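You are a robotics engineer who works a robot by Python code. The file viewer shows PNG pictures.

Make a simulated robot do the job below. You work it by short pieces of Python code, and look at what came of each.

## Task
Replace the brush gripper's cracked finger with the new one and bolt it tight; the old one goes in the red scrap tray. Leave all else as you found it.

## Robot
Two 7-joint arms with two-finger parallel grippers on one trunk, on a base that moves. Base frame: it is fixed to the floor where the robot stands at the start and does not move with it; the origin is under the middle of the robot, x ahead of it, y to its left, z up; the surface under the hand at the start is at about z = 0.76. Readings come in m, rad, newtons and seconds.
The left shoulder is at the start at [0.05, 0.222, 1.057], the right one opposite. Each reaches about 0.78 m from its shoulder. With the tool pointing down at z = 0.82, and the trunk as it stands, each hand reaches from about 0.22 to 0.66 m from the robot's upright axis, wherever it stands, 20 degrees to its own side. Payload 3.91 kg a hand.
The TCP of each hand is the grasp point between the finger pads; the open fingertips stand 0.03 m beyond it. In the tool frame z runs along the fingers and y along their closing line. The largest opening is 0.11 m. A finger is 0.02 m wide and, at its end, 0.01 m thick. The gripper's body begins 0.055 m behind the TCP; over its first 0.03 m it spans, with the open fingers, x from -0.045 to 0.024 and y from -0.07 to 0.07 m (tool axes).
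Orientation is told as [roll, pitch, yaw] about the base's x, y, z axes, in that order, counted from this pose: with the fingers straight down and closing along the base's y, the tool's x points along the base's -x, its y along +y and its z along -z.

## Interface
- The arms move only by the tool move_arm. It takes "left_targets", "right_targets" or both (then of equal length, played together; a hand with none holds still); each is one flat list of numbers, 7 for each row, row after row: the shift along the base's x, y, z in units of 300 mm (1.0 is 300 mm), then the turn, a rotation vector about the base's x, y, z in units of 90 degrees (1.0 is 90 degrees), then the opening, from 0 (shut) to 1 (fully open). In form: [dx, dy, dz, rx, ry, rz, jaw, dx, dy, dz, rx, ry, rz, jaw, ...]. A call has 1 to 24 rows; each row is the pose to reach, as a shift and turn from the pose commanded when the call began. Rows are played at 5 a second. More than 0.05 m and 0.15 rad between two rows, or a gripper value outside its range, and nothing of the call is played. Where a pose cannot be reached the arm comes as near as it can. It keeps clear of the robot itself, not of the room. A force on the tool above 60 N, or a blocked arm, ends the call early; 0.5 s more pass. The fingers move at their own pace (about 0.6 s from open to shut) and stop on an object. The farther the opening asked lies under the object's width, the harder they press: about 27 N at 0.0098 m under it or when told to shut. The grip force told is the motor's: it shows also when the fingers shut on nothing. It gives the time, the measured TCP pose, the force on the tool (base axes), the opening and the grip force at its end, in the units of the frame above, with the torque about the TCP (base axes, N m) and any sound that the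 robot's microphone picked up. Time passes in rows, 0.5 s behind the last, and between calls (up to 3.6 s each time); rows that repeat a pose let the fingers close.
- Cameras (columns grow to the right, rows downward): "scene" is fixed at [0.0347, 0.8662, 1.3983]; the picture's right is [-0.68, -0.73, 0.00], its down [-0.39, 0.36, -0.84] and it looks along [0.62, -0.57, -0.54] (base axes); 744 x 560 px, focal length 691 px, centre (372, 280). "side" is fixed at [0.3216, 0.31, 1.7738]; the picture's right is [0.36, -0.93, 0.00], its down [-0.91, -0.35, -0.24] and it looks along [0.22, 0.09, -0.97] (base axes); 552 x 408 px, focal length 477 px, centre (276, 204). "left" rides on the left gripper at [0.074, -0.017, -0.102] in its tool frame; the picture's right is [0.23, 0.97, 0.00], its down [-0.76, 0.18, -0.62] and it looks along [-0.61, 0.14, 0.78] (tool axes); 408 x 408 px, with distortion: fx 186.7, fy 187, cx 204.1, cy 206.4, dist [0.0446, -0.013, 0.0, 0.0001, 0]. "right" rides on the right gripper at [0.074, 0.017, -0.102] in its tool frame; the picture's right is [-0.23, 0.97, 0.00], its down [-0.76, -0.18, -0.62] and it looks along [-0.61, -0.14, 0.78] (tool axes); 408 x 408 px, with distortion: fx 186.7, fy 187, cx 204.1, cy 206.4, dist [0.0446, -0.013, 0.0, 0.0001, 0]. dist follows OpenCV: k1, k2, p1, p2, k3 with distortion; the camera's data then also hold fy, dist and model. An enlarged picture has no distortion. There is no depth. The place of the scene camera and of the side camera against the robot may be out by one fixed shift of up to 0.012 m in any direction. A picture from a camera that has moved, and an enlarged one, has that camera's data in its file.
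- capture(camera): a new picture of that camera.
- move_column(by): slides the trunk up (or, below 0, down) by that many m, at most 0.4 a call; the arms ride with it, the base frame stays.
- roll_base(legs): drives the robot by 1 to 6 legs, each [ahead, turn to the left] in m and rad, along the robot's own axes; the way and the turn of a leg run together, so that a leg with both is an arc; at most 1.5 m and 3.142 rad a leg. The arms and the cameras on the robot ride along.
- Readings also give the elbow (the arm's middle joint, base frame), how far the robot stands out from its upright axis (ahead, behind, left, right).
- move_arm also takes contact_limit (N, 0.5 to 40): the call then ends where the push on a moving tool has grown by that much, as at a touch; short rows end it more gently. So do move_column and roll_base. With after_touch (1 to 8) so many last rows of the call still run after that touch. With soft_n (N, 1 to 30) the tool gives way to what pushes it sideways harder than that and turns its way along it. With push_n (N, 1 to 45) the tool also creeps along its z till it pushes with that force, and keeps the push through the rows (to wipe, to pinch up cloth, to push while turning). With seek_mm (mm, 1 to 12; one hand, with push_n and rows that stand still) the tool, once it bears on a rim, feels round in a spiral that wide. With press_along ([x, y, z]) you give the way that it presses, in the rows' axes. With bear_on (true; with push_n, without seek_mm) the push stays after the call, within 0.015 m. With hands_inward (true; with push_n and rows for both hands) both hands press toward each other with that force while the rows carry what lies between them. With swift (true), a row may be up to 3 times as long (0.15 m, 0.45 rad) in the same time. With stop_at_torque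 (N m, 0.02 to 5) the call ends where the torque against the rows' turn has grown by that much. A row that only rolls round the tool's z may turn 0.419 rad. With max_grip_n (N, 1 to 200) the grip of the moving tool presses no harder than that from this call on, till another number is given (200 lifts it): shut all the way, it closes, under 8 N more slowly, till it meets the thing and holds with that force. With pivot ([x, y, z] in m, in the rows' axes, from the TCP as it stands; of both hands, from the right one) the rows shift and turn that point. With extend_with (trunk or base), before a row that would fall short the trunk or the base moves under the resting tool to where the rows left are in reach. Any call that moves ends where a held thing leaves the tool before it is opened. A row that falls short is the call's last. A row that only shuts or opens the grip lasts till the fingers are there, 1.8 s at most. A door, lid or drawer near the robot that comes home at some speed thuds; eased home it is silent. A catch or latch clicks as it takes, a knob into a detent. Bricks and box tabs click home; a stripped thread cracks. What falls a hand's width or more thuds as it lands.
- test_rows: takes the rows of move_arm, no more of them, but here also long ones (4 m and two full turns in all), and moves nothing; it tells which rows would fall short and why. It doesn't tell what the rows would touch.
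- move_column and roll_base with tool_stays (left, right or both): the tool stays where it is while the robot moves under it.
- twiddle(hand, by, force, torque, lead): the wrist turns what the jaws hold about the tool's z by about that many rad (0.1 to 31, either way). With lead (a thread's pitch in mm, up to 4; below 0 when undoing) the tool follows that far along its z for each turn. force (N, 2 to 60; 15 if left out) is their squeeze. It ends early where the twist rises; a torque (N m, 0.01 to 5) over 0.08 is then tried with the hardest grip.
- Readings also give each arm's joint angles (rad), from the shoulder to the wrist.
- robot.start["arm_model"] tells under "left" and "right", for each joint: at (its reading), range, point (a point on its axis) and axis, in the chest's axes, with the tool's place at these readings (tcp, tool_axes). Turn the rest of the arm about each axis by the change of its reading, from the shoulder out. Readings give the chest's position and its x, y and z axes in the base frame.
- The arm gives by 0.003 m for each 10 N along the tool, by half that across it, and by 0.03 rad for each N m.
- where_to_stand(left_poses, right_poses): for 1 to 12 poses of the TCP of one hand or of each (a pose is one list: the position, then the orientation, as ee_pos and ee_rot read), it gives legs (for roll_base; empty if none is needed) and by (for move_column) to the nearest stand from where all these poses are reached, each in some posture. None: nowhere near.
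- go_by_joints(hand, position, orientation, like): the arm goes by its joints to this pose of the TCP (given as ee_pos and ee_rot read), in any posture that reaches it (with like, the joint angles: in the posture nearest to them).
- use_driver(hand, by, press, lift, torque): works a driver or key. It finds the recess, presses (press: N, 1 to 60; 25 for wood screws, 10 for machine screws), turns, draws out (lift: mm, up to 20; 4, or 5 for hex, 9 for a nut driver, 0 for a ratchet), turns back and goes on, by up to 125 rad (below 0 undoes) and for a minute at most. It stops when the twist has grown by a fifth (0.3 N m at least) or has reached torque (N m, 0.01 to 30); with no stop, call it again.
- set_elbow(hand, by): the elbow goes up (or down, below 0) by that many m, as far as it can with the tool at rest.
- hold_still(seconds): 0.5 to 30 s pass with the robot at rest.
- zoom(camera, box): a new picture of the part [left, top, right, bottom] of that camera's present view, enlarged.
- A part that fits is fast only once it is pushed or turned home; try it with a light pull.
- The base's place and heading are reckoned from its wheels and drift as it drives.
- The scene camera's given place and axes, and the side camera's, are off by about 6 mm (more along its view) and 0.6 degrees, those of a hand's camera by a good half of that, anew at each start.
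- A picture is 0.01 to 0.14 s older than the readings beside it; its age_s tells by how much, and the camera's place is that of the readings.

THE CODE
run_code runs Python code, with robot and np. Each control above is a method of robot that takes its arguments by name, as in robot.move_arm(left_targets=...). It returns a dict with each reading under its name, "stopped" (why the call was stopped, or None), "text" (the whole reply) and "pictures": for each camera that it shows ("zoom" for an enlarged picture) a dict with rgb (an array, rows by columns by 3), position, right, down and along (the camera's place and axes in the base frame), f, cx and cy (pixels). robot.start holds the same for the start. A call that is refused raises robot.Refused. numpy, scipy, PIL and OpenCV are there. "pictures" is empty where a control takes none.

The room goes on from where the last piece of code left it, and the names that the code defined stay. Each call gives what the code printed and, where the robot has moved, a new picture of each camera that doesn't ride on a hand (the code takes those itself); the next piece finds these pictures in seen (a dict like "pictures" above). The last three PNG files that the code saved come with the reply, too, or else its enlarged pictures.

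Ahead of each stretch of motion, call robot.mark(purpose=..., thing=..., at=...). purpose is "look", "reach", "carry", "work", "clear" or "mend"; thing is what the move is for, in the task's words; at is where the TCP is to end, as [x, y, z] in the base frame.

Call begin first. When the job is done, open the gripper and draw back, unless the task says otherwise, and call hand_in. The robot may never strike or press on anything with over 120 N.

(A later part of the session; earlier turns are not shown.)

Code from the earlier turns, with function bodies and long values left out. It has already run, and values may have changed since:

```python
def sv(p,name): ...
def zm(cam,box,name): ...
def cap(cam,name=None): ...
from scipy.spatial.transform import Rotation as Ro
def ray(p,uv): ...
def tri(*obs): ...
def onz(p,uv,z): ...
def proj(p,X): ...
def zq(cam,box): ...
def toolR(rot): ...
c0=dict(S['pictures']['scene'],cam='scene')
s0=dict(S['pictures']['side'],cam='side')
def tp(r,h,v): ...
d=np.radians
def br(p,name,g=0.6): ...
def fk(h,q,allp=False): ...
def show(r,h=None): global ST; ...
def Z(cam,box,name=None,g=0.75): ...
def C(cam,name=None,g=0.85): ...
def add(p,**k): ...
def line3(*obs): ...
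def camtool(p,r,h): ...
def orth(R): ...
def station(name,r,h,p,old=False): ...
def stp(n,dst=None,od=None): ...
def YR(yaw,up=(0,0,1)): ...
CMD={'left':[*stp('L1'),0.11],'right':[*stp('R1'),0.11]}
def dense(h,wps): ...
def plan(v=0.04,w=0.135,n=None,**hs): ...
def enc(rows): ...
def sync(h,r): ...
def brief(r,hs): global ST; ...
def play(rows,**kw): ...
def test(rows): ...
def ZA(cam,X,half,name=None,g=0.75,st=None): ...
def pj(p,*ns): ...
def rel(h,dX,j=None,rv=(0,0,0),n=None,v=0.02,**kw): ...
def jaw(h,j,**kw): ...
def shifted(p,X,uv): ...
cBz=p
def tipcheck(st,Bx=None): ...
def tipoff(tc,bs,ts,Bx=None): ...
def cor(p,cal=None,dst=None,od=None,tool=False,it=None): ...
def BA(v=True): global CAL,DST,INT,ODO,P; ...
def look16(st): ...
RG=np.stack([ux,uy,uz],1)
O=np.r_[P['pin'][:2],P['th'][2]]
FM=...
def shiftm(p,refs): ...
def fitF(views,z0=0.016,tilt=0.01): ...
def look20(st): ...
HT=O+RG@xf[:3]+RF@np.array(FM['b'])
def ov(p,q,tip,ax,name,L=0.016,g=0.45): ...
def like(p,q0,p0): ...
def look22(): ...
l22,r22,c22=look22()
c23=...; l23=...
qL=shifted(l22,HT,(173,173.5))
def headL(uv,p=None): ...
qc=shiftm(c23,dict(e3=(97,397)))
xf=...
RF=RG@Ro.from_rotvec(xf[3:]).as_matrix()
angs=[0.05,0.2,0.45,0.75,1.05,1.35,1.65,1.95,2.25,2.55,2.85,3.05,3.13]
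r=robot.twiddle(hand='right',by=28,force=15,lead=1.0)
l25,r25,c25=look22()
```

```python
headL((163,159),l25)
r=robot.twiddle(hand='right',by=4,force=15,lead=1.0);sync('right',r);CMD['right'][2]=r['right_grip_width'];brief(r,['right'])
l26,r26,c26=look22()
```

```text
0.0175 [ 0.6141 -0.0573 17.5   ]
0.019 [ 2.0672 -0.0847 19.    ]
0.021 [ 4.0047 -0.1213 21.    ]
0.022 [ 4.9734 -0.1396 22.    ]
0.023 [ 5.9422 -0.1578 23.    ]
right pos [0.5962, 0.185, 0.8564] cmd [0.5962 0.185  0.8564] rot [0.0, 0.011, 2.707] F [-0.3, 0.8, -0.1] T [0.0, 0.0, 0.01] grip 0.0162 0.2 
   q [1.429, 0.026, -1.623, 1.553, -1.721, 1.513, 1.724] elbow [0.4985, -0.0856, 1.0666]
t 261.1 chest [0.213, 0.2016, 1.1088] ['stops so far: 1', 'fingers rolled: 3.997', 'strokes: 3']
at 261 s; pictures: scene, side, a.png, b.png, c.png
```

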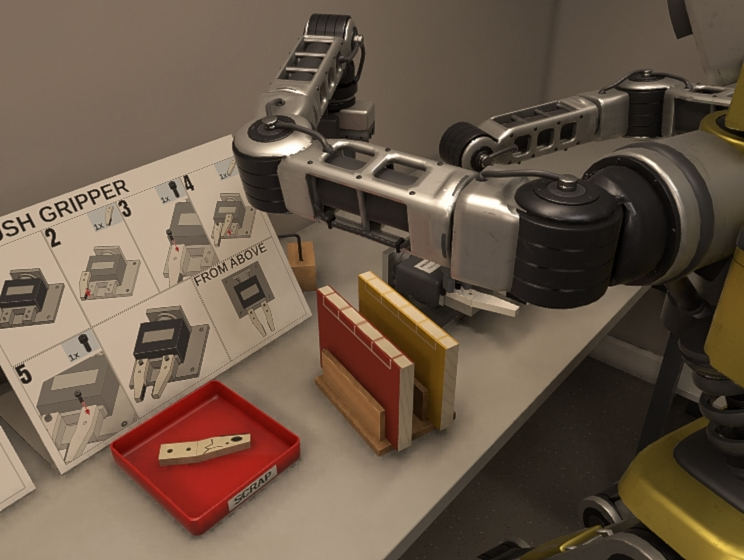

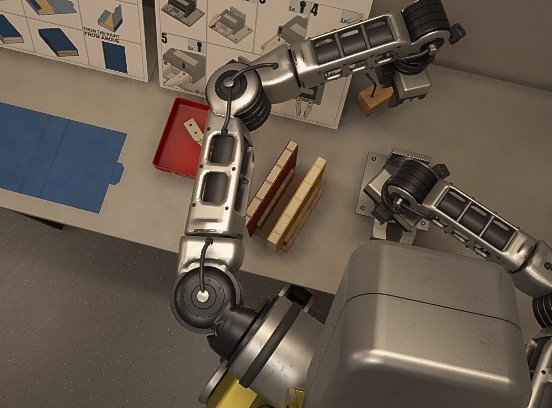

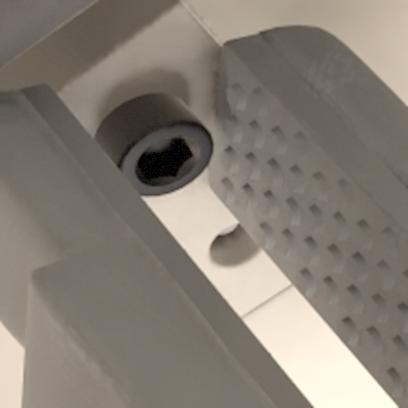

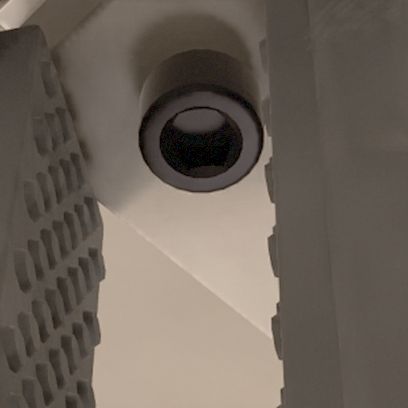

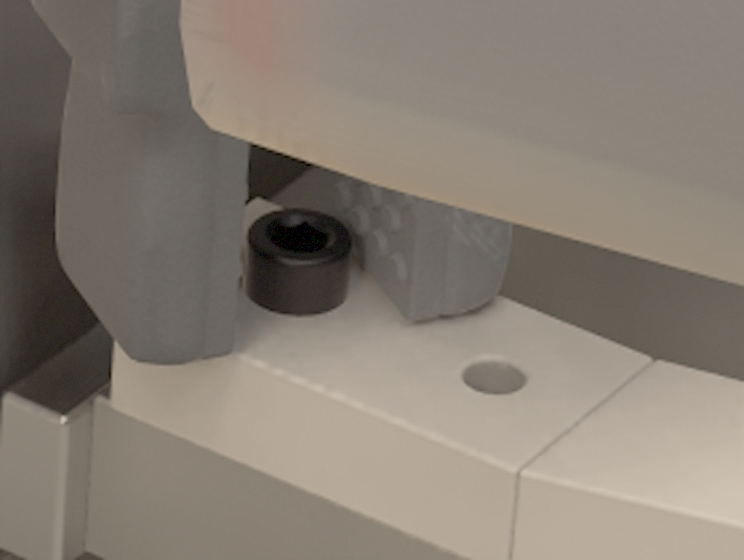

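```python
X=P['kh']+[0.005,0.008,0.03]
k1=ZA('left',X,34,'a.png',st='L20');k2=ZA('scene',X,32,'b.png');k3=ZA('side',X,24,'c.png')
for p in(k1,k2,k3):pj(p,'kh','h2','keyend')
```

```text
left {'kh': [283.0, 164.0], 'h2': [228.0, -66.0], 'keyend': [52.0, 242.0]}
scene {'kh': [433.0, 414.0], 'h2': [425.0, 308.0], 'keyend': [235.0, 202.0]}
side {'kh': [276.0, 286.0], 'h2': [400.0, 210.0], 'keyend': [233.0, 96.0]}
at 261 s; pictures: a.png, b.png, c.png
```

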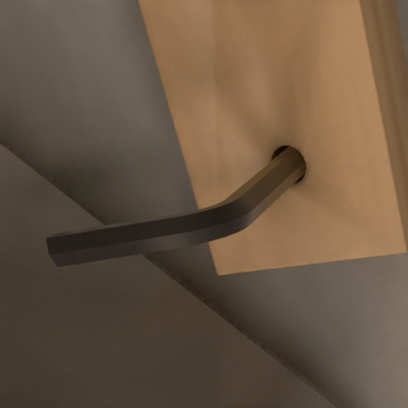

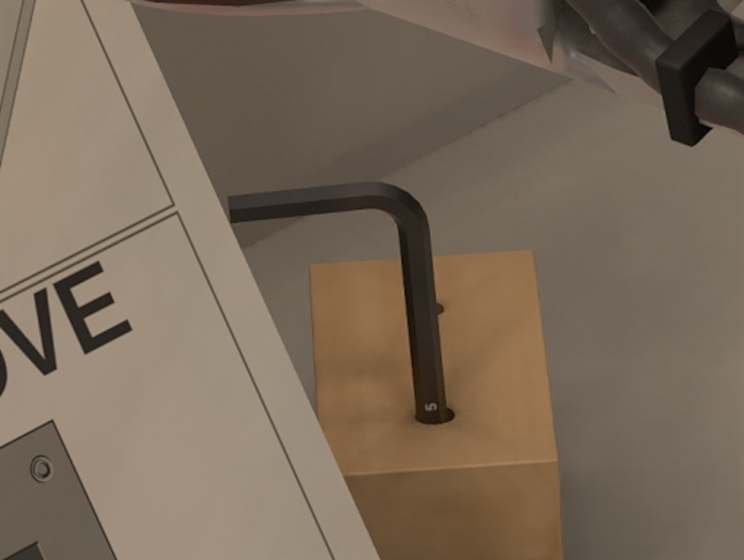

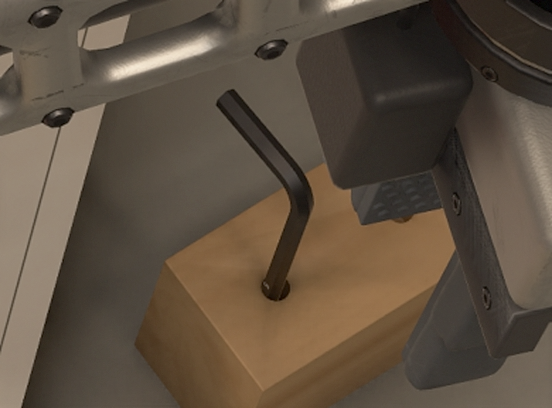

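```python
def line3q(*obs):
    ns=[];os_=[]
    for q,a_,b_ in obs:
        o,d1=ray(q,a_);_,d2=ray(q,b_);n=np.cross(d1,d2);ns.append(n/np.linalg.norm(n));os_.append(o)
    N=np.array(ns);u=np.linalg.svd(N)[2][-1];X=np.linalg.lstsq(np.vstack([N,u]),np.append((N*np.array(os_)).sum(1),u@P['kh']),rcond=None)[0]
    return X,u
q1,q2,q3=shifted(k1,P['kh'],(288,164)),shifted(k2,P['kh'],(435,414.5)),shifted(k3,P['kh'],(276,286.5))
LA=line3q((q1,(289,163),(247,202)),(q2,(431,412),(415,235)),(q3,(275,286),(299,222)))
SA=line3q((q1,(52,251),(205,226)),(q2,(230,210),(370,196)),(q3,(225,96),(290,174)))
KUP=LA[1]/LA[1][2];KG=LA[0]+KUP*(0.8636-LA[0][2]);ka=np.degrees(np.arctan2(SA[1][1],SA[1][0]))%180;print(KG,KUP,ka)
KUP=np.array([0.017,0.026,1]) if np.hypot(*KUP[:2])>0.04 else KUP
t,R,_=CMD['right']
a=plan(left=[((0.825,0.278,0.96),YR(75),0.03),(KG+KUP*0.045+[-0.0015,0.0003,0],YR(ka,KUP),0.03)],
       right=[(t+[0,0,0.03],R,0.02),((0.594,0.13,0.93),R,0.024),((0.59,-0.025,0.97),R,0.024)]);test(a)
robot.mark(purpose='reach',thing='hex key',at=KG.tolist())
r=play(a)
lK=ZA('left',KG+[0,0,-0.017],60,'a.png',st='L27');pj(lK,'kh','h2')
cK27=ZA('scene',P['kh']+[0.005,0.008,0.045],40,'b.png')
s27=ZA('side',P['dow']+[0.01,-0.02,-0.008],24,'c.png')
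```

```text
[0.8449 0.2897 0.8636] [-0.0014  0.0226  1.    ] 56.71427626688945
{'left': 11, 'right': 11} every row is in reach
left pos [0.8445, 0.2915, 0.9082] cmd [0.8433 0.291  0.9086] rot [-0.013, 0.017, 0.982] F [0.8, -0.5, 0.4] T [0.03, 0.01, 0.01] grip 0.0302 0.0 
   q [1.478, 0.492, -1.412, 0.934, -1.689, 1.599, -1.487] elbow [0.6064, 0.4604, 1.0872]
right pos [0.5916, -0.0248, 0.9713] cmd [ 0.59  -0.025  0.97 ] rot [-0.003, 0.01, 2.709] F [-0.1, -0.2, -0.1] T [-0.02, 0.01, -0.03] grip 0.0225 0.0 
   q [1.593, 0.656, -1.426, 1.848, -1.52, 1.712, 1.388] elbow [0.4072, -0.248, 1.1197]
t 263.8 chest [0.213, 0.2016, 1.1088] ["left joints allow a turn about the tool's z of: [1.396, -4.538]", "right joints allow a turn about the tool's z of: [1.571, -4.363]", 'stops so far: 1']
left {'kh': [204.0, 149.0], 'h2': [81.0, 115.0]}
at 264 s; pictures: scene, side, a.png, b.png, c.png
```

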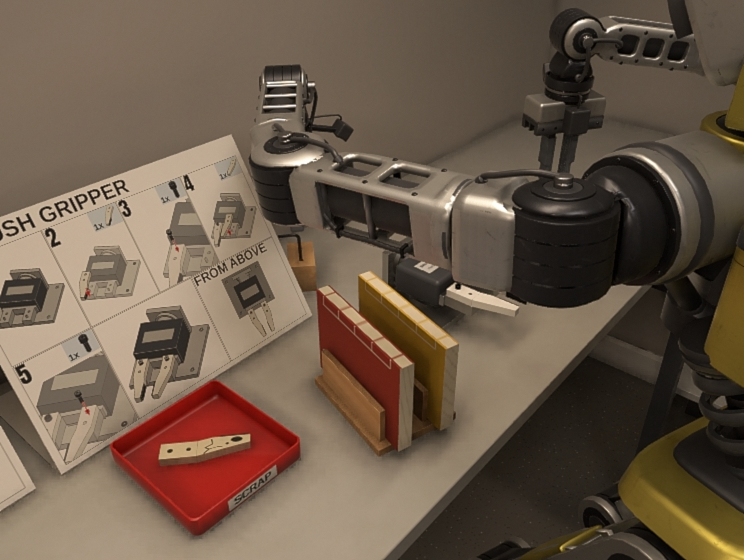

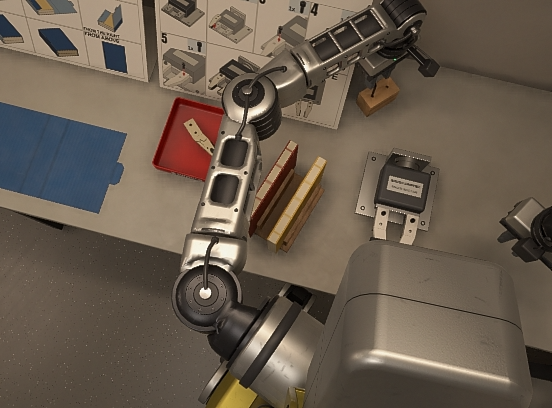

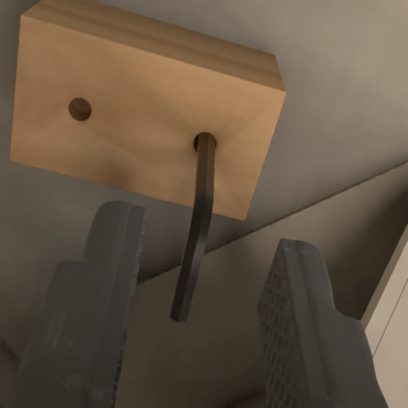

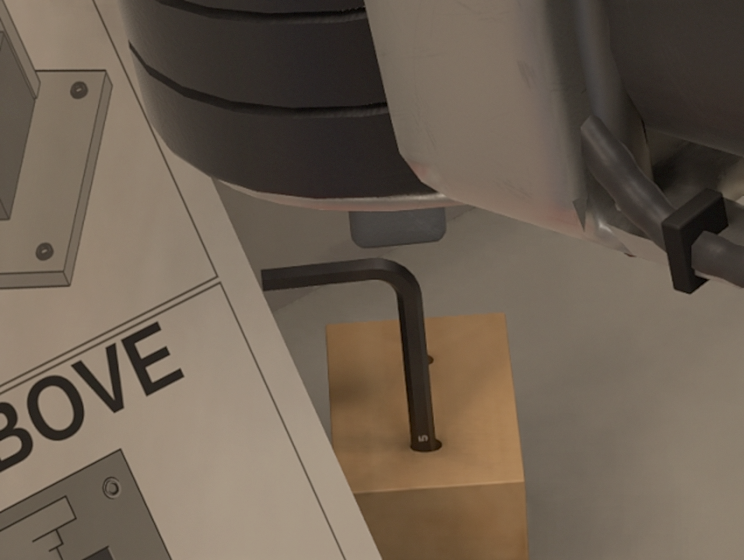

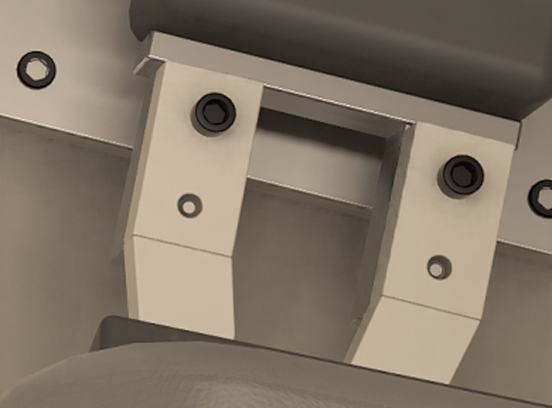

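```python
t,R=stp('L27');q=cor(lK)
dd=onz(q,(205,143),P['kh'][2])-P['kh'];print('seen shift',dd)
dt=R.T@(KG+dd*0.7-t);print('key in tool',dt)
r=rel('left',R@dt+[0.0004,0.0004,0],contact_limit=5)
if not r['stopped']:
    KCMD=[CMD['left'][0].copy(),CMD['left'][1].copy()]
    r=jaw('left',0)
    robot.mark(purpose='carry',thing='hex key',at=[0.5965,0.184,0.937])
    r=rel('left',KUP*0.065+[0,-0.0005,0],v=0.018)
    lK4=ZA('left',tp(r,'left',(0,0,0.085)),30,'a.png',st='L28',g=0.6)
    sK4=ZA('side',tp(r,'left',(0,0,0.085)),16,'b.png',g=0.6)
    cK4=ZA('scene',tp(r,'left',(0,0,0.08)),32,'c.png',g=0.6)
    for p in(lK4,sK4,cK4):pj(p,'kh','h2')
```

```text
seen shift [-0.0008 -0.0017  0.    ]
key in tool [ 0.0011 -0.0007  0.0447]
left pos [0.8453, 0.2907, 0.8612] cmd [0.8437 0.2891 0.8639] rot [-0.013, 0.016, 0.985] F [-0.8, -0.6, -0.9] T [0.03, -0.05, -0.02] grip 0.0302 0.0 
   q [1.407, 0.473, -1.429, 0.895, -1.71, 1.515, -1.501] elbow [0.6051, 0.4575, 1.0696]
t 266.0 chest [0.213, 0.2017, 1.1088] ["left joints allow a turn about the tool's z of: [1.396, -4.538]", 'stops so far: 1']
left pos [0.8447, 0.2906, 0.8627] cmd [0.8437 0.2891 0.8639] rot [-0.014, 0.014, 0.983] F [0.3, -0.1, 0.2] T [0.02, 0.03, -0.03] grip 0.0042 26.7 
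   q [1.405, 0.475, -1.429, 0.899, -1.71, 1.517, -1.497] elbow [0.6051, 0.4575, 1.0696]
t 266.5 chest [0.2129, 0.2017, 1.1088] ["left joints allow a turn about the tool's z of: [1.396, -4.538]", 'stops so far: 1']
left pos [0.845, 0.2906, 0.9295] cmd [0.8436 0.29   0.9289] rot [-0.014, 0.016, 0.984] F [0.0, -0.4, -0.8] T [0.03, 0.02, -0.02] grip 0.0042 26.8 
   q [1.515, 0.487, -1.405, 0.925, -1.679, 1.637, -1.485] elbow [0.6066, 0.4576, 1.0973]
t 268.2 chest [0.213, 0.2017, 1.1088] ["left joints allow a turn about the tool's z of: [1.396, -4.538]", 'stops so far: 1']
left {'kh': [208.0, 121.0], 'h2': [-20.0, 57.0]}
side {'kh': [239.0, 305.0], 'h2': [425.0, 191.0]}
scene {'kh': [391.0, 467.0], 'h2': [383.0, 362.0]}
at 268 s; pictures: scene, side, a.png, b.png, c.png
```

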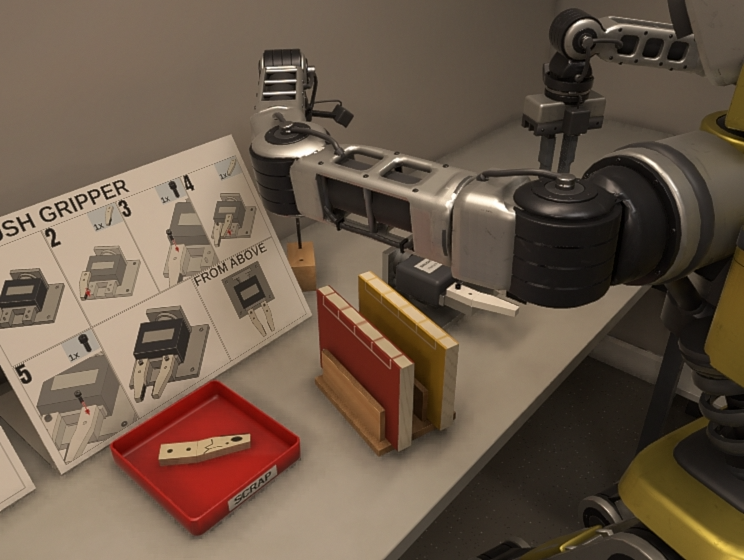

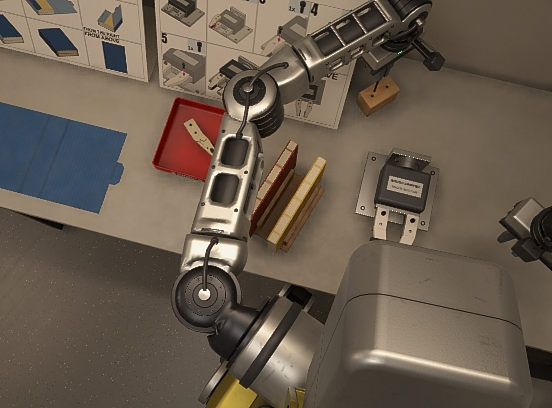

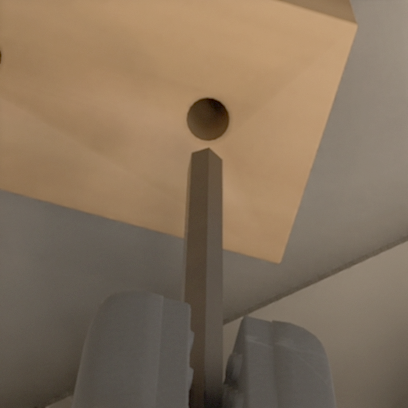

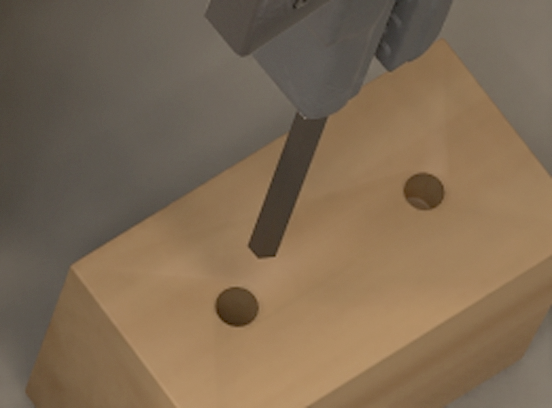

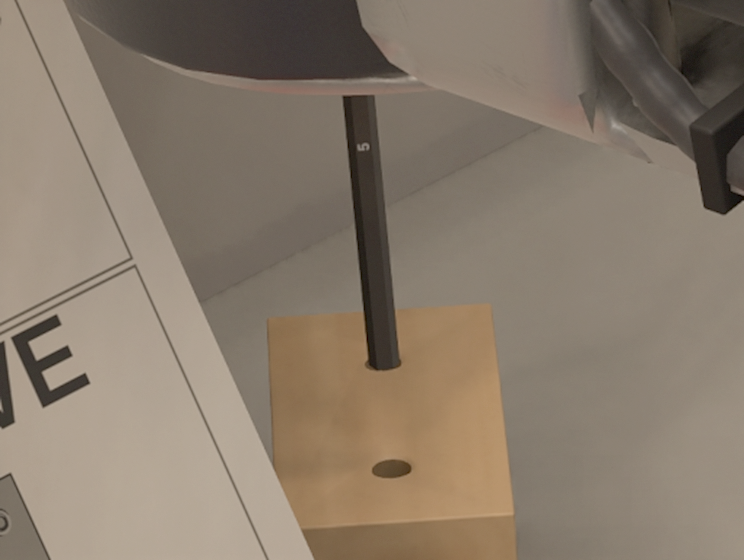

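```python
t,R=stp('L28')
X,e=tri((shifted(lK4,P['kh'],(208,119)),(204.5,160)),(shifted(sK4,P['kh'],(237.5,306.5)),(263.5,247)),(shifted(cK4,P['kh'],(392,468)),(384,364)))
TIP=R.T@(X-t);print(TIP,e)
B=np.r_[P['th'][:2],0.8323]+[0,0.0002,0]
sH=ZA('side',B,5,'a.png',g=0.4);rH=ZA('right',B,8,'b.png',g=0.4,st='R28')
```

```text
[0.001  0.0003 0.0974] [0.0004, 0.0003, 0.0004]
at 268 s; pictures: a.png, b.png
```

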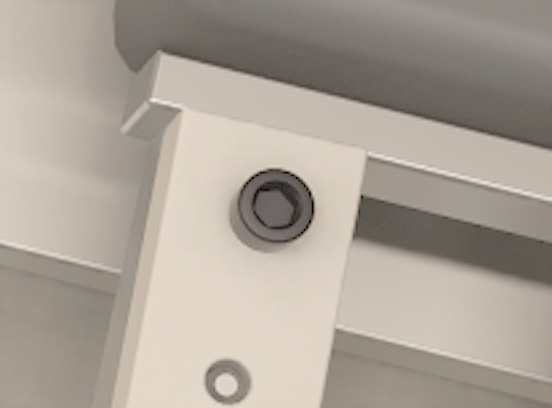

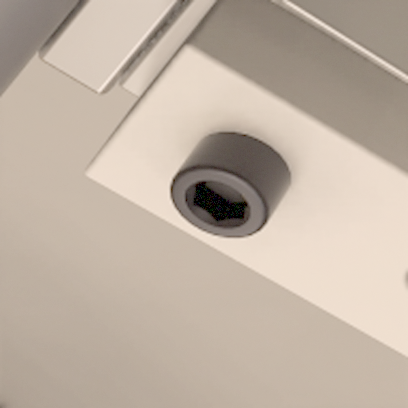

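```python
v=onz(cor(sH),(295,210),0.829)-onz(cor(sH),(252,208),0.829);ha=np.degrees(np.arctan2(v[1],v[0]))%60;print(ha)
Rk=YR(ha+60);tg=B+[0,0,0.009]-Rk@TIP
a=plan(v=0.032,left=[((0.80,0.27,0.962),YR(60),None),((0.66,0.21,0.965),YR(ha+48),None),((0.603,0.187,0.955),Rk,None),(tg+[-0.0005,-0.0003,0],Rk,None)]);test(a)
r=play(a)
def tipcheck(st=None):
    a=ZA('left',B,14,'a.png',g=0.5,st=st);b=ZA('right',B,14,'b.png',g=0.5,st='R28');c=ZA('scene',B+[0,0,0.004],12,'c.png',g=0.5)
    return a,b,c
tc=tipcheck('L29')
```

```text
48.88187048646529
{'left': 12} every row is in reach
left pos [0.598, 0.1859, 0.9394] cmd [0.5962 0.1845 0.9387] rot [-0.002, 0.005, 1.892] F [0.3, 0.1, -0.6] T [-0.01, -0.02, 0.0] grip 0.0042 26.8 
   q [1.459, 0.531, -1.381, 1.963, -1.613, 1.728, 0.414] elbow [0.6055, 0.4732, 1.0832]
t 270.9 chest [0.213, 0.2017, 1.1088] ["left joints allow a turn about the tool's z of: [3.316, -2.618]", 'stops so far: 1']
at 271 s; pictures: scene, side, a.png, b.png, c.png
```

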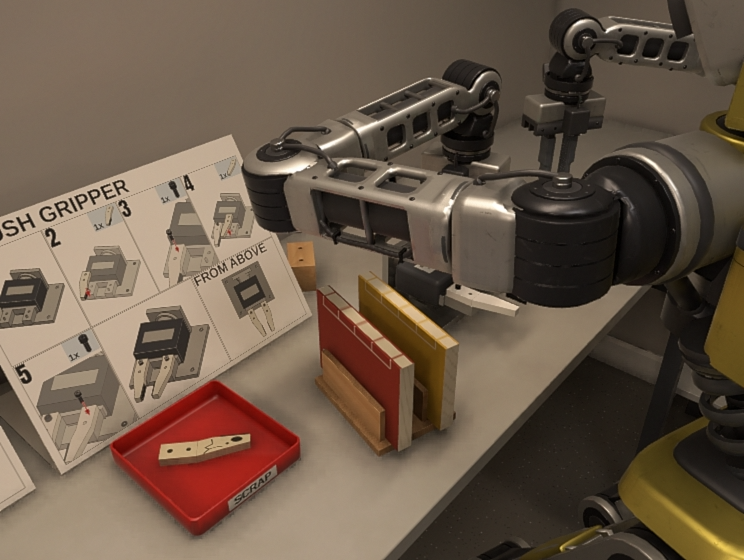

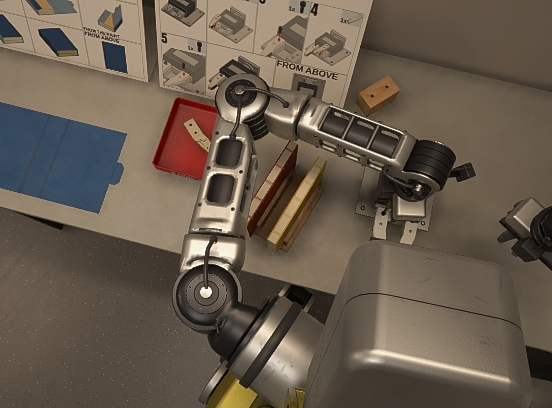

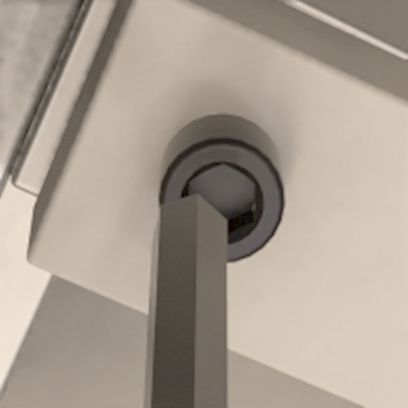

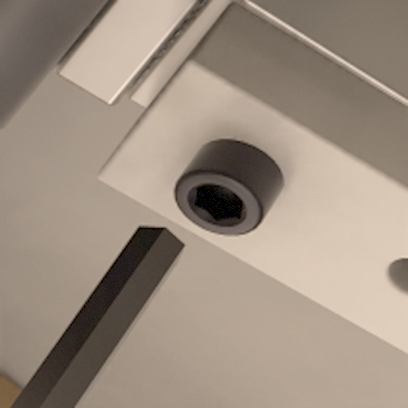

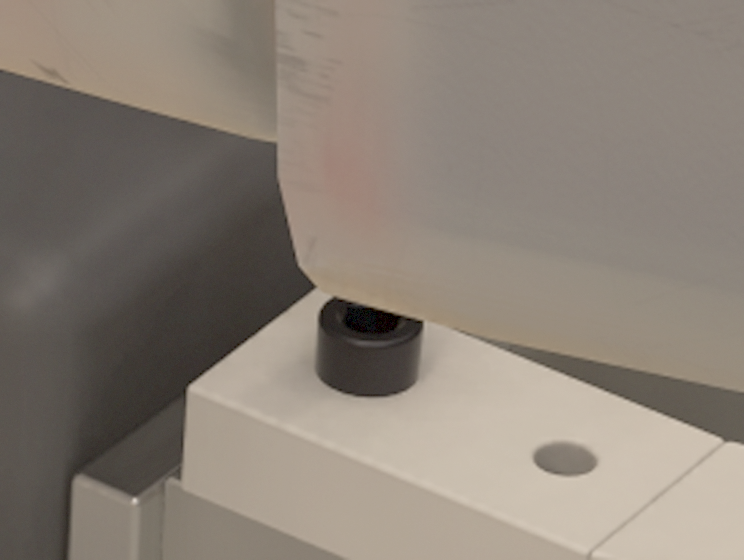

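```python
o=tipoff(tc[:2],[(222.5,201),(218,204)],[(189,218),(158,243)])
if np.hypot(*o[:2])<0.004 and 0.006<o[2]<0.012:
    robot.mark(purpose='work',thing='finger bolt',at=[float(B[0]),float(B[1]),0.927])
    r=rel('left',np.array([0,0,0.0035])-o,rv=(0,0,d(2)),n=3)
    tc=tipcheck('L30')
```

```text
tip-bolt [ 0.0032 -0.0007  0.0101] [0.0001, 0.0001]
left pos [0.5955, 0.1865, 0.9329] cmd [0.593  0.1852 0.9321] rot [-0.007, 0.003, 1.929] F [1.1, 0.3, 0.1] T [0.01, 0.03, -0.03] grip 0.0042 26.8 
   q [1.447, 0.532, -1.391, 1.977, -1.632, 1.721, 0.461] elbow [0.6046, 0.4722, 1.0798]
t 271.8 chest [0.213, 0.2018, 1.1088] ["left joints allow a turn about the tool's z of: [3.316, -2.443]", 'stops so far: 1']
at 272 s; pictures: scene, side, a.png, b.png, c.png
```

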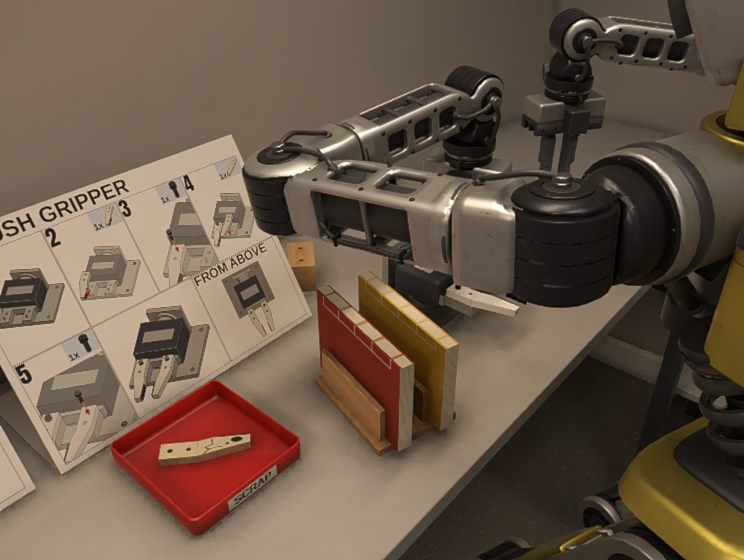

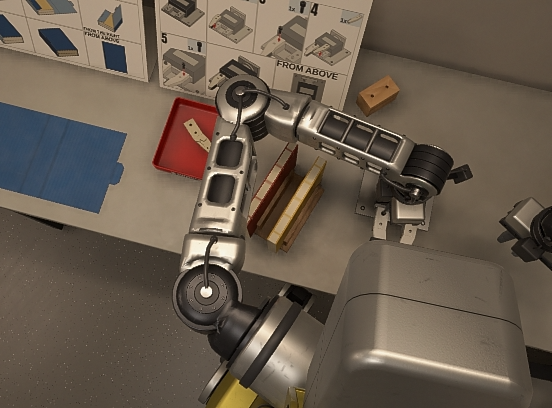

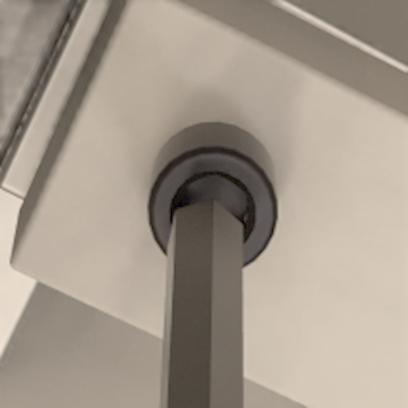

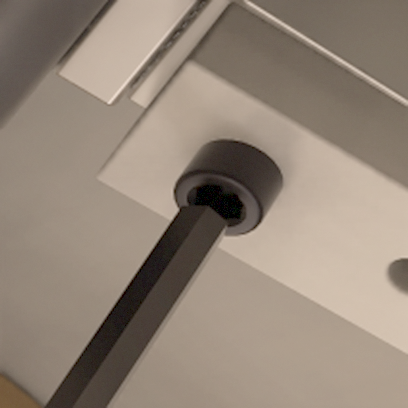

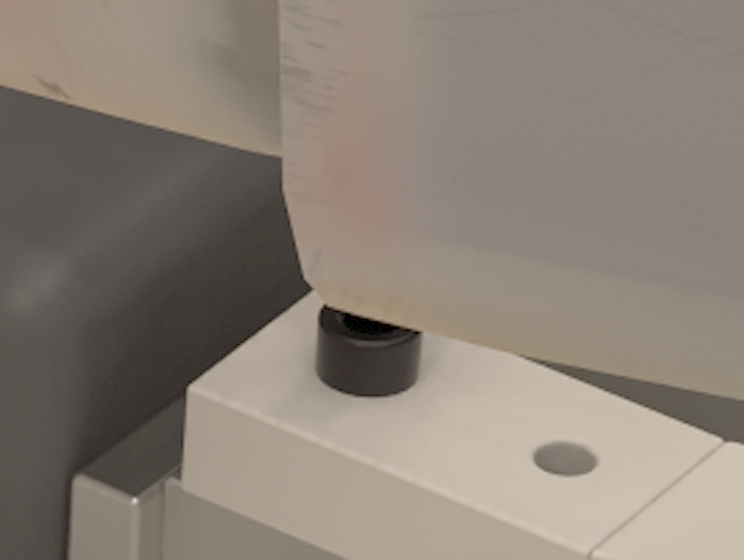

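```python
o=tipoff(tc[:2],[(213.5,211),(218,204)],[(205,222),(201,222)])
if np.hypot(*o[:2])<0.0015:
    LC=[CMD['left'][0].copy(),CMD['left'][1].copy()];c=-o*[1,1,0]
    r=play({'left':np.array([[c[0],c[1],z,0,0,0,0] for z in(-0.001,-0.002,-0.003,-0.004,-0.005,-0.006,-0.007,-0.008,-0.009,-0.010)])},contact_limit=5)
    tc=tipcheck('L31')
```

```text
tip-bolt [ 0.0006 -0.0001  0.0036] [0.0002, 0.0002]
left pos [0.5946, 0.1874, 0.9288] cmd [0.5946 0.1874 0.9288] rot [-0.007, 0.003, 1.929] F [0.8, 1.0, 0.5] T [0.01, 0.01, -0.01] grip 0.0042 26.5 
   q [1.442, 0.532, -1.395, 1.983, -1.635, 1.717, 0.464] elbow [0.6039, 0.4715, 1.0792]
t 273.3 chest [0.213, 0.2017, 1.1087] ["left joints allow a turn about the tool's z of: [3.316, -2.443]", 'stops so far: 1', "stopped in row 5 (left hand): the force on the tool changed by as much as was asked; the commanded pose now lies on the row's line, as far along as the tool got"]
at 273 s; pictures: scene, side, a.png, b.png, c.png
```

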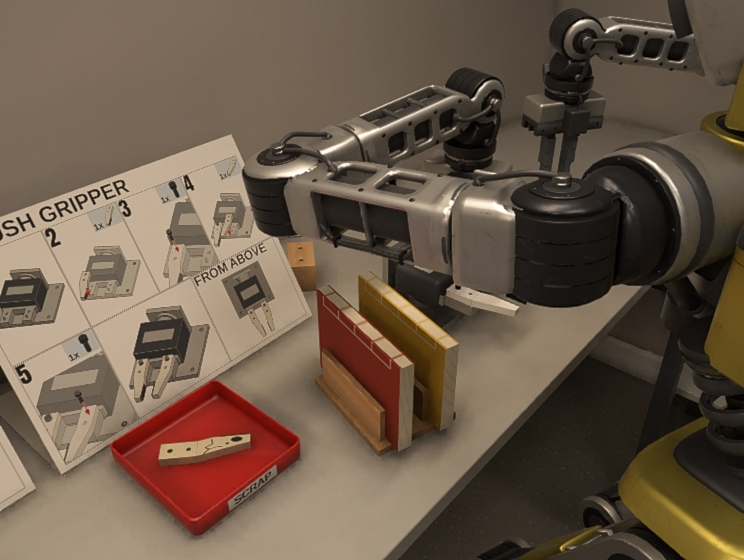

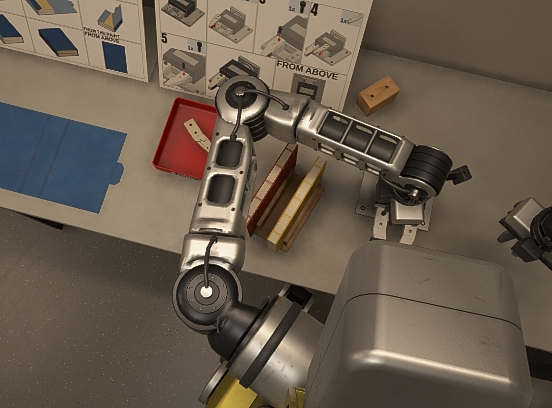

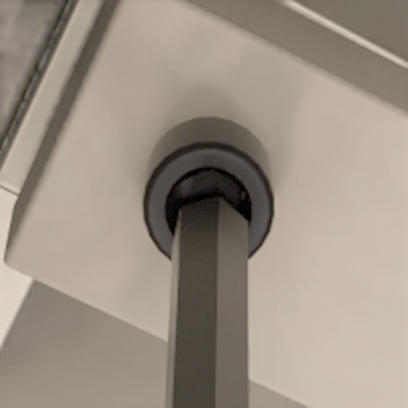

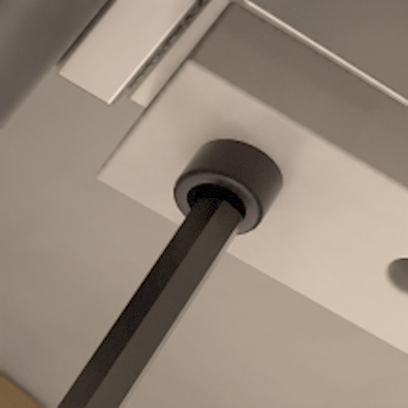

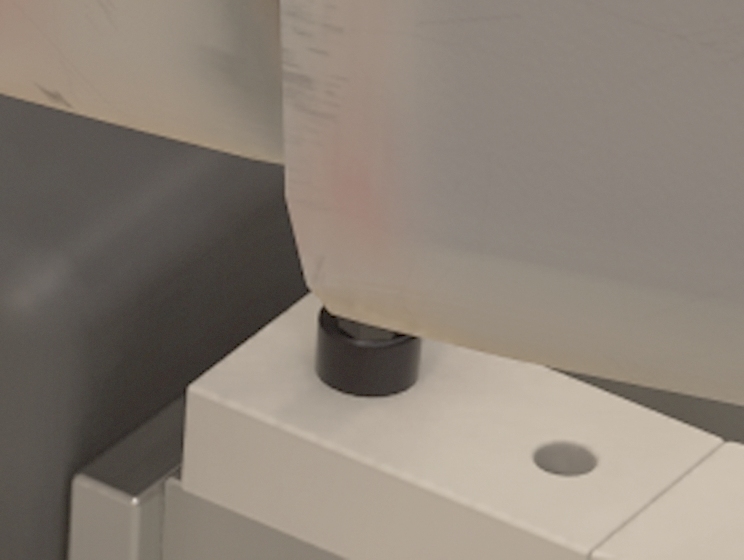

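```python
o=tipoff(tc[:2],[(208.5,206),(218,204)],[(210,219),(213,212)])
c=-o*[1,1,0]
r=play({'left':np.array([[c[0],c[1],z,0,0,0,0] for z in(0,-0.0005,-0.001,-0.002,-0.003,-0.004,-0.005,-0.006,-0.007)])},contact_limit=6)
tc=tipcheck('L32')
```

```text
tip-bolt [-0.0003  0.0004  0.001 ] [0.0002, 0.0002]
left pos [0.5943, 0.1859, 0.9279] cmd [0.5943 0.1859 0.9279] rot [-0.008, 0.009, 1.93] F [-0.9, -0.2, 0.2] T [0.01, 0.01, 0.0] grip 0.0042 26.5 
   q [1.44, 0.532, -1.395, 1.983, -1.642, 1.712, 0.464] elbow [0.6023, 0.4723, 1.0765]
t 275.4 chest [0.2129, 0.2017, 1.1087] ["left joints allow a turn about the tool's z of: [3.316, -2.443]", 'stops so far: 1', "stopped in row 8 (left hand): the force on the tool changed by as much as was asked; the commanded pose now lies on the row's line, as far along as the tool got"]
at 275 s; pictures: scene, side, a.png, b.png, c.png
```

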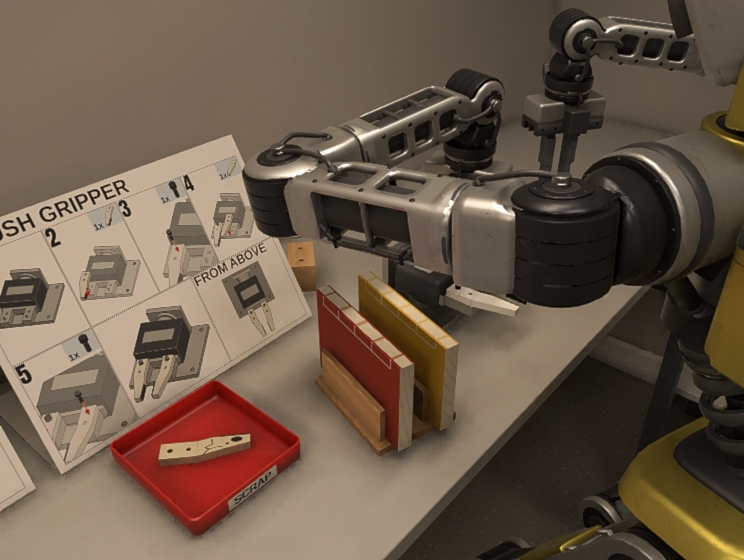

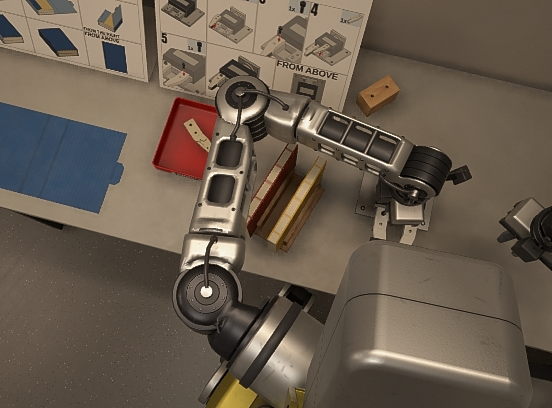

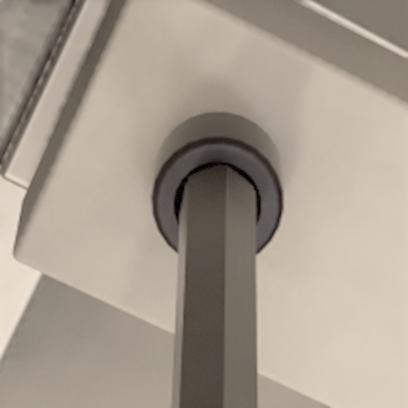

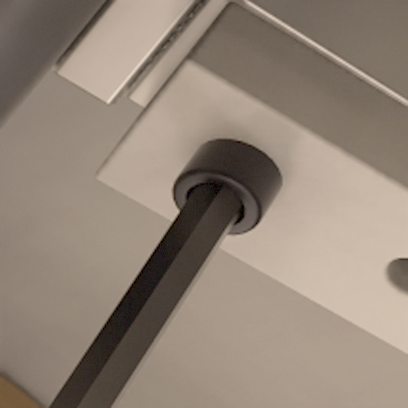

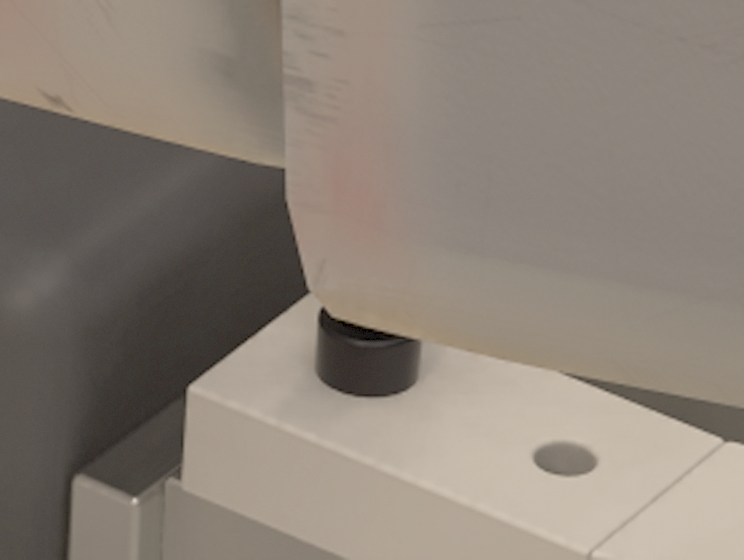

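```python
def turnkey(angs,tq,push=8):
    pv=toolR(ST['left_ee_rot'])@TIP
    return play({'left':np.array([[0,0,0,0,0,-a_,0] for a_ in angs])},push_n=push,stop_at_torque=tq,pivot=[float(v) for v in pv])
r=turnkey([0,0,0.02]+list(0.02+0.06*np.arange(1,22)),0.6)
a_=ZA('left',tp(r,'left',(0,0,0.05)),45,'a.png',g=0.5);b_=ZA('right',B+[0,0,0.03],36,'b.png',g=0.5,st='R28')
```

```text
left pos [0.5961, 0.1857, 0.9241] cmd [0.5961 0.1857 0.9241] rot [-0.01, -0.007, 0.656] F [0.4, -0.2, 7.7] T [0.06, -0.14, 0.03] grip 0.0041 27.2 
   q [1.45, 0.534, -1.421, 1.972, -1.646, 1.689, -0.815] elbow [0.6048, 0.4763, 1.078]
t 281.7 chest [0.2125, 0.2018, 1.1088] ["left joints allow a turn about the tool's z of: [2.094, -3.84]", 'stops so far: 1']
at 282 s; pictures: scene, side, a.png, b.png
```

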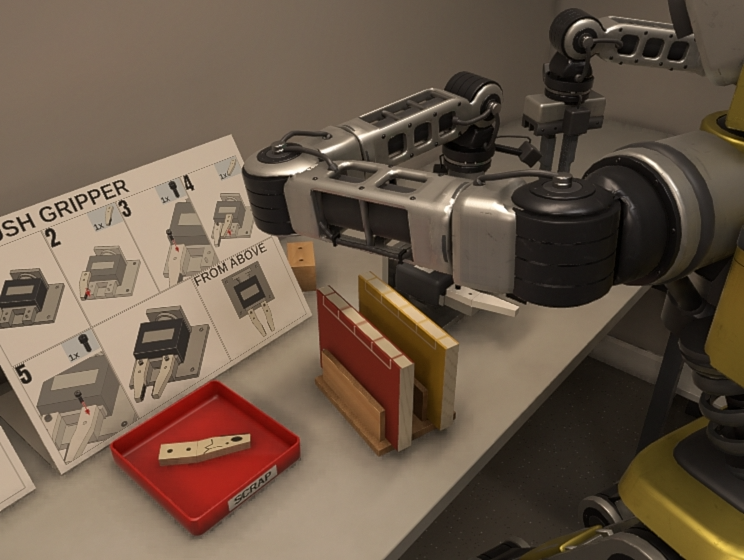

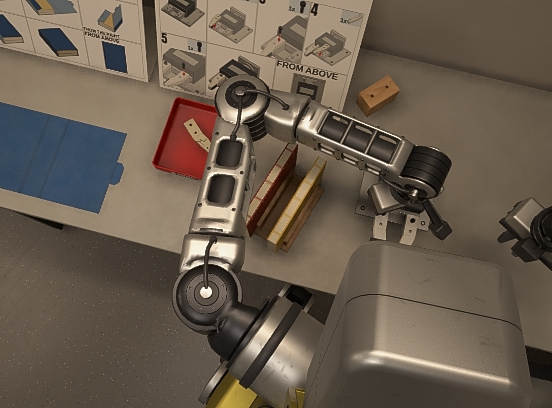

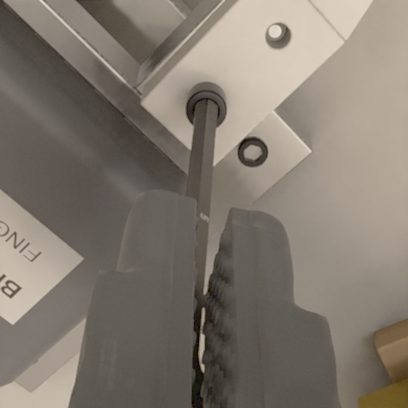

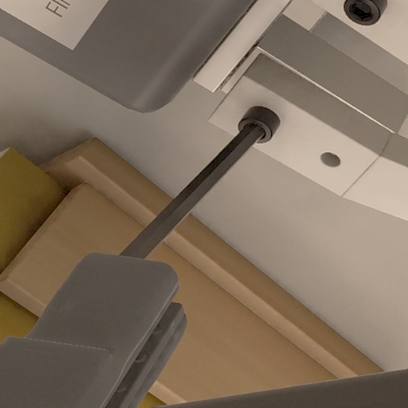

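```python
def same(p0,name=None,g=0.45):
    cam=p0['cam'];f0,cx0,cy0={'scene':(c0['f'],372,280),'side':(s0['f'],276,204)}[cam];s=p0['f']/f0;H,W=p0['rgb'].shape[:2]
    l=cx0-p0['cx']/s;t_=cy0-p0['cy']/s
    return Z(cam,[l,t_,l+W/s,t_+H/s],name,g)
pn=same(cBz);print(pn['f'],pn['cx'],pn['cy'],cBz['f'],cBz['cx'],cBz['cy'])
A=np.hstack([np.asarray(cBz['rgb'])[280:560,150:620],np.asarray(pn['rgb'])[280:560,150:620]]);br({'rgb':A},'a.png',0.45)
b_=ZA('right',B,8,'b.png',g=0.4,st='R28')
a_=ZA('left',B,10,'c.png',g=0.4)
```

```text
11061.9 -1011.2 272.0 11061.9 -1011.2 272.0
at 282 s; pictures: a.png, b.png, c.png
```

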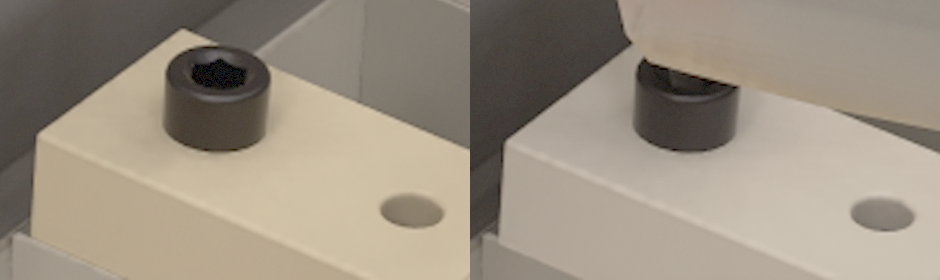

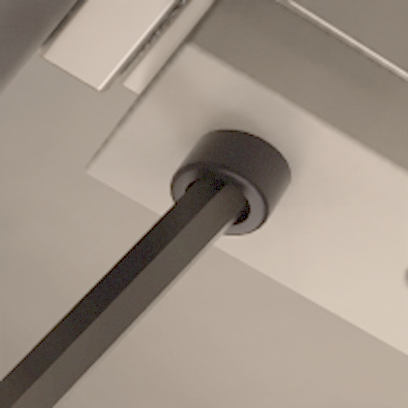

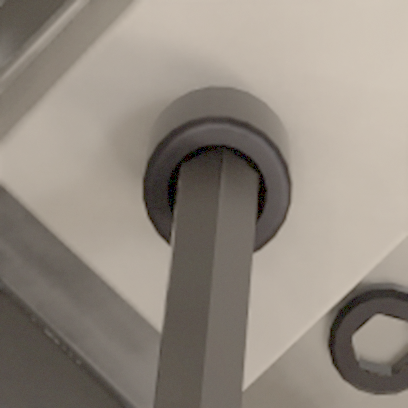

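```python
r=turnkey(list(0.02+0.06*np.arange(0,23)),0.6,push=6)
a_=ZA('left',tp(r,'left',(0,0,0.05)),45,'c.png',g=0.5);b_=ZA('right',B,8,'b.png',g=0.4,st='R28')
pn2=same(cBz);br({'rgb':np.hstack([np.asarray(pn['rgb'])[280:560,150:620],np.asarray(pn2['rgb'])[280:560,150:620]])},'a.png',0.45)
```

```text
left pos [0.5957, 0.1864, 0.921] cmd [0.5957 0.1864 0.921 ] rot [-0.006, 0.005, 0.206] F [-0.7, -0.4, 0.5] T [0.0, 0.05, -0.02] grip 0.0 21.2 
   q [1.447, 0.538, -1.426, 1.969, -1.634, 1.681, -1.272] elbow [0.6007, 0.4718, 1.081]
t 284.1 chest [0.2129, 0.2017, 1.1087] ["left joints allow a turn about the tool's z of: [1.745, -4.189]", 'stops so far: 1', 'stopped in row 10 (left hand): the held thing left the tool; the commanded pose is now the measured one']
at 284 s; pictures: scene, side, c.png, b.png, a.png
```

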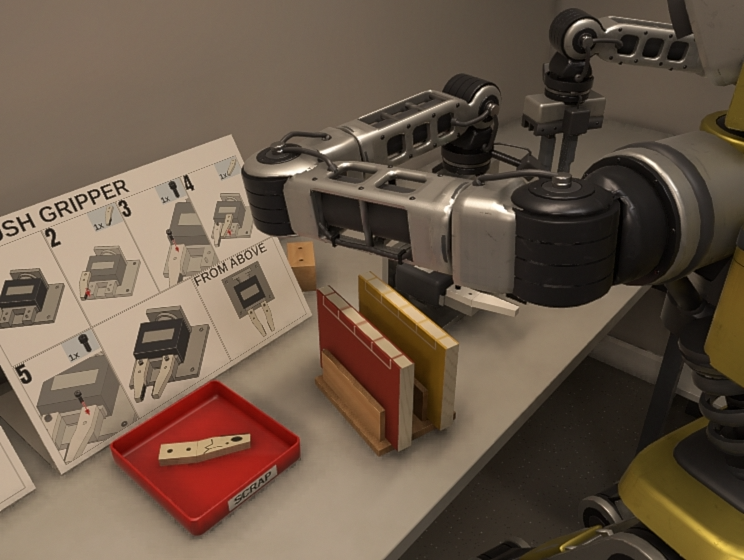

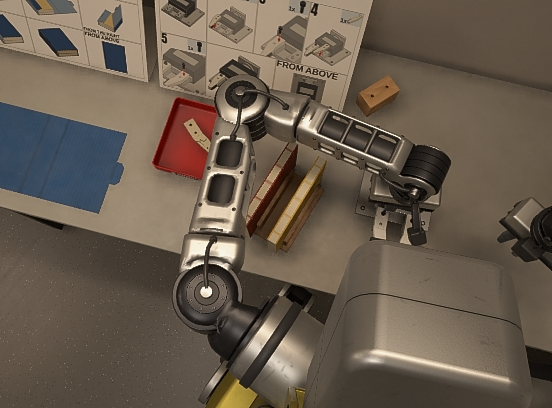

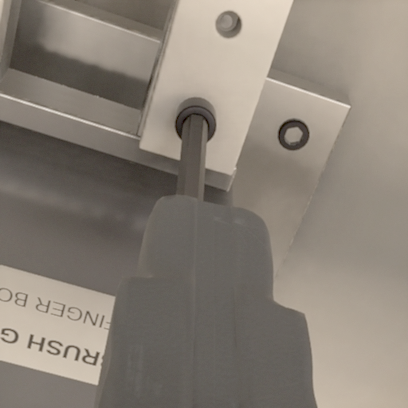

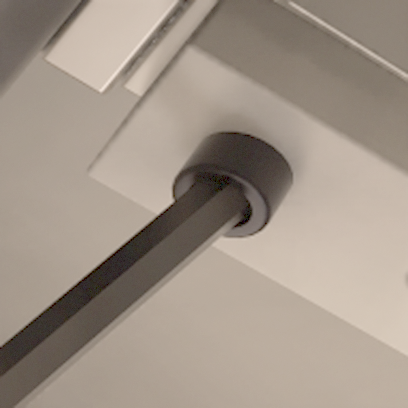

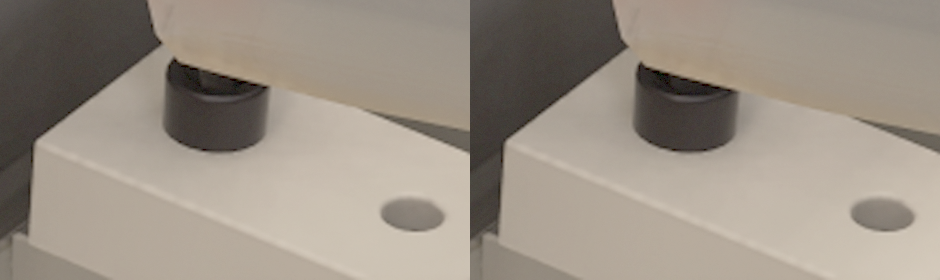

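```python
S33=ST
r33=ZA('right',B+[0.01,0,0.06],60,'a.png',g=0.55,st='R28')
s33=ZA('side',B+[0.02,0,0.08],35,'b.png',g=0.55)
p=C('right','c.png')
```

```text
at 284 s; pictures: a.png, b.png, c.png
```

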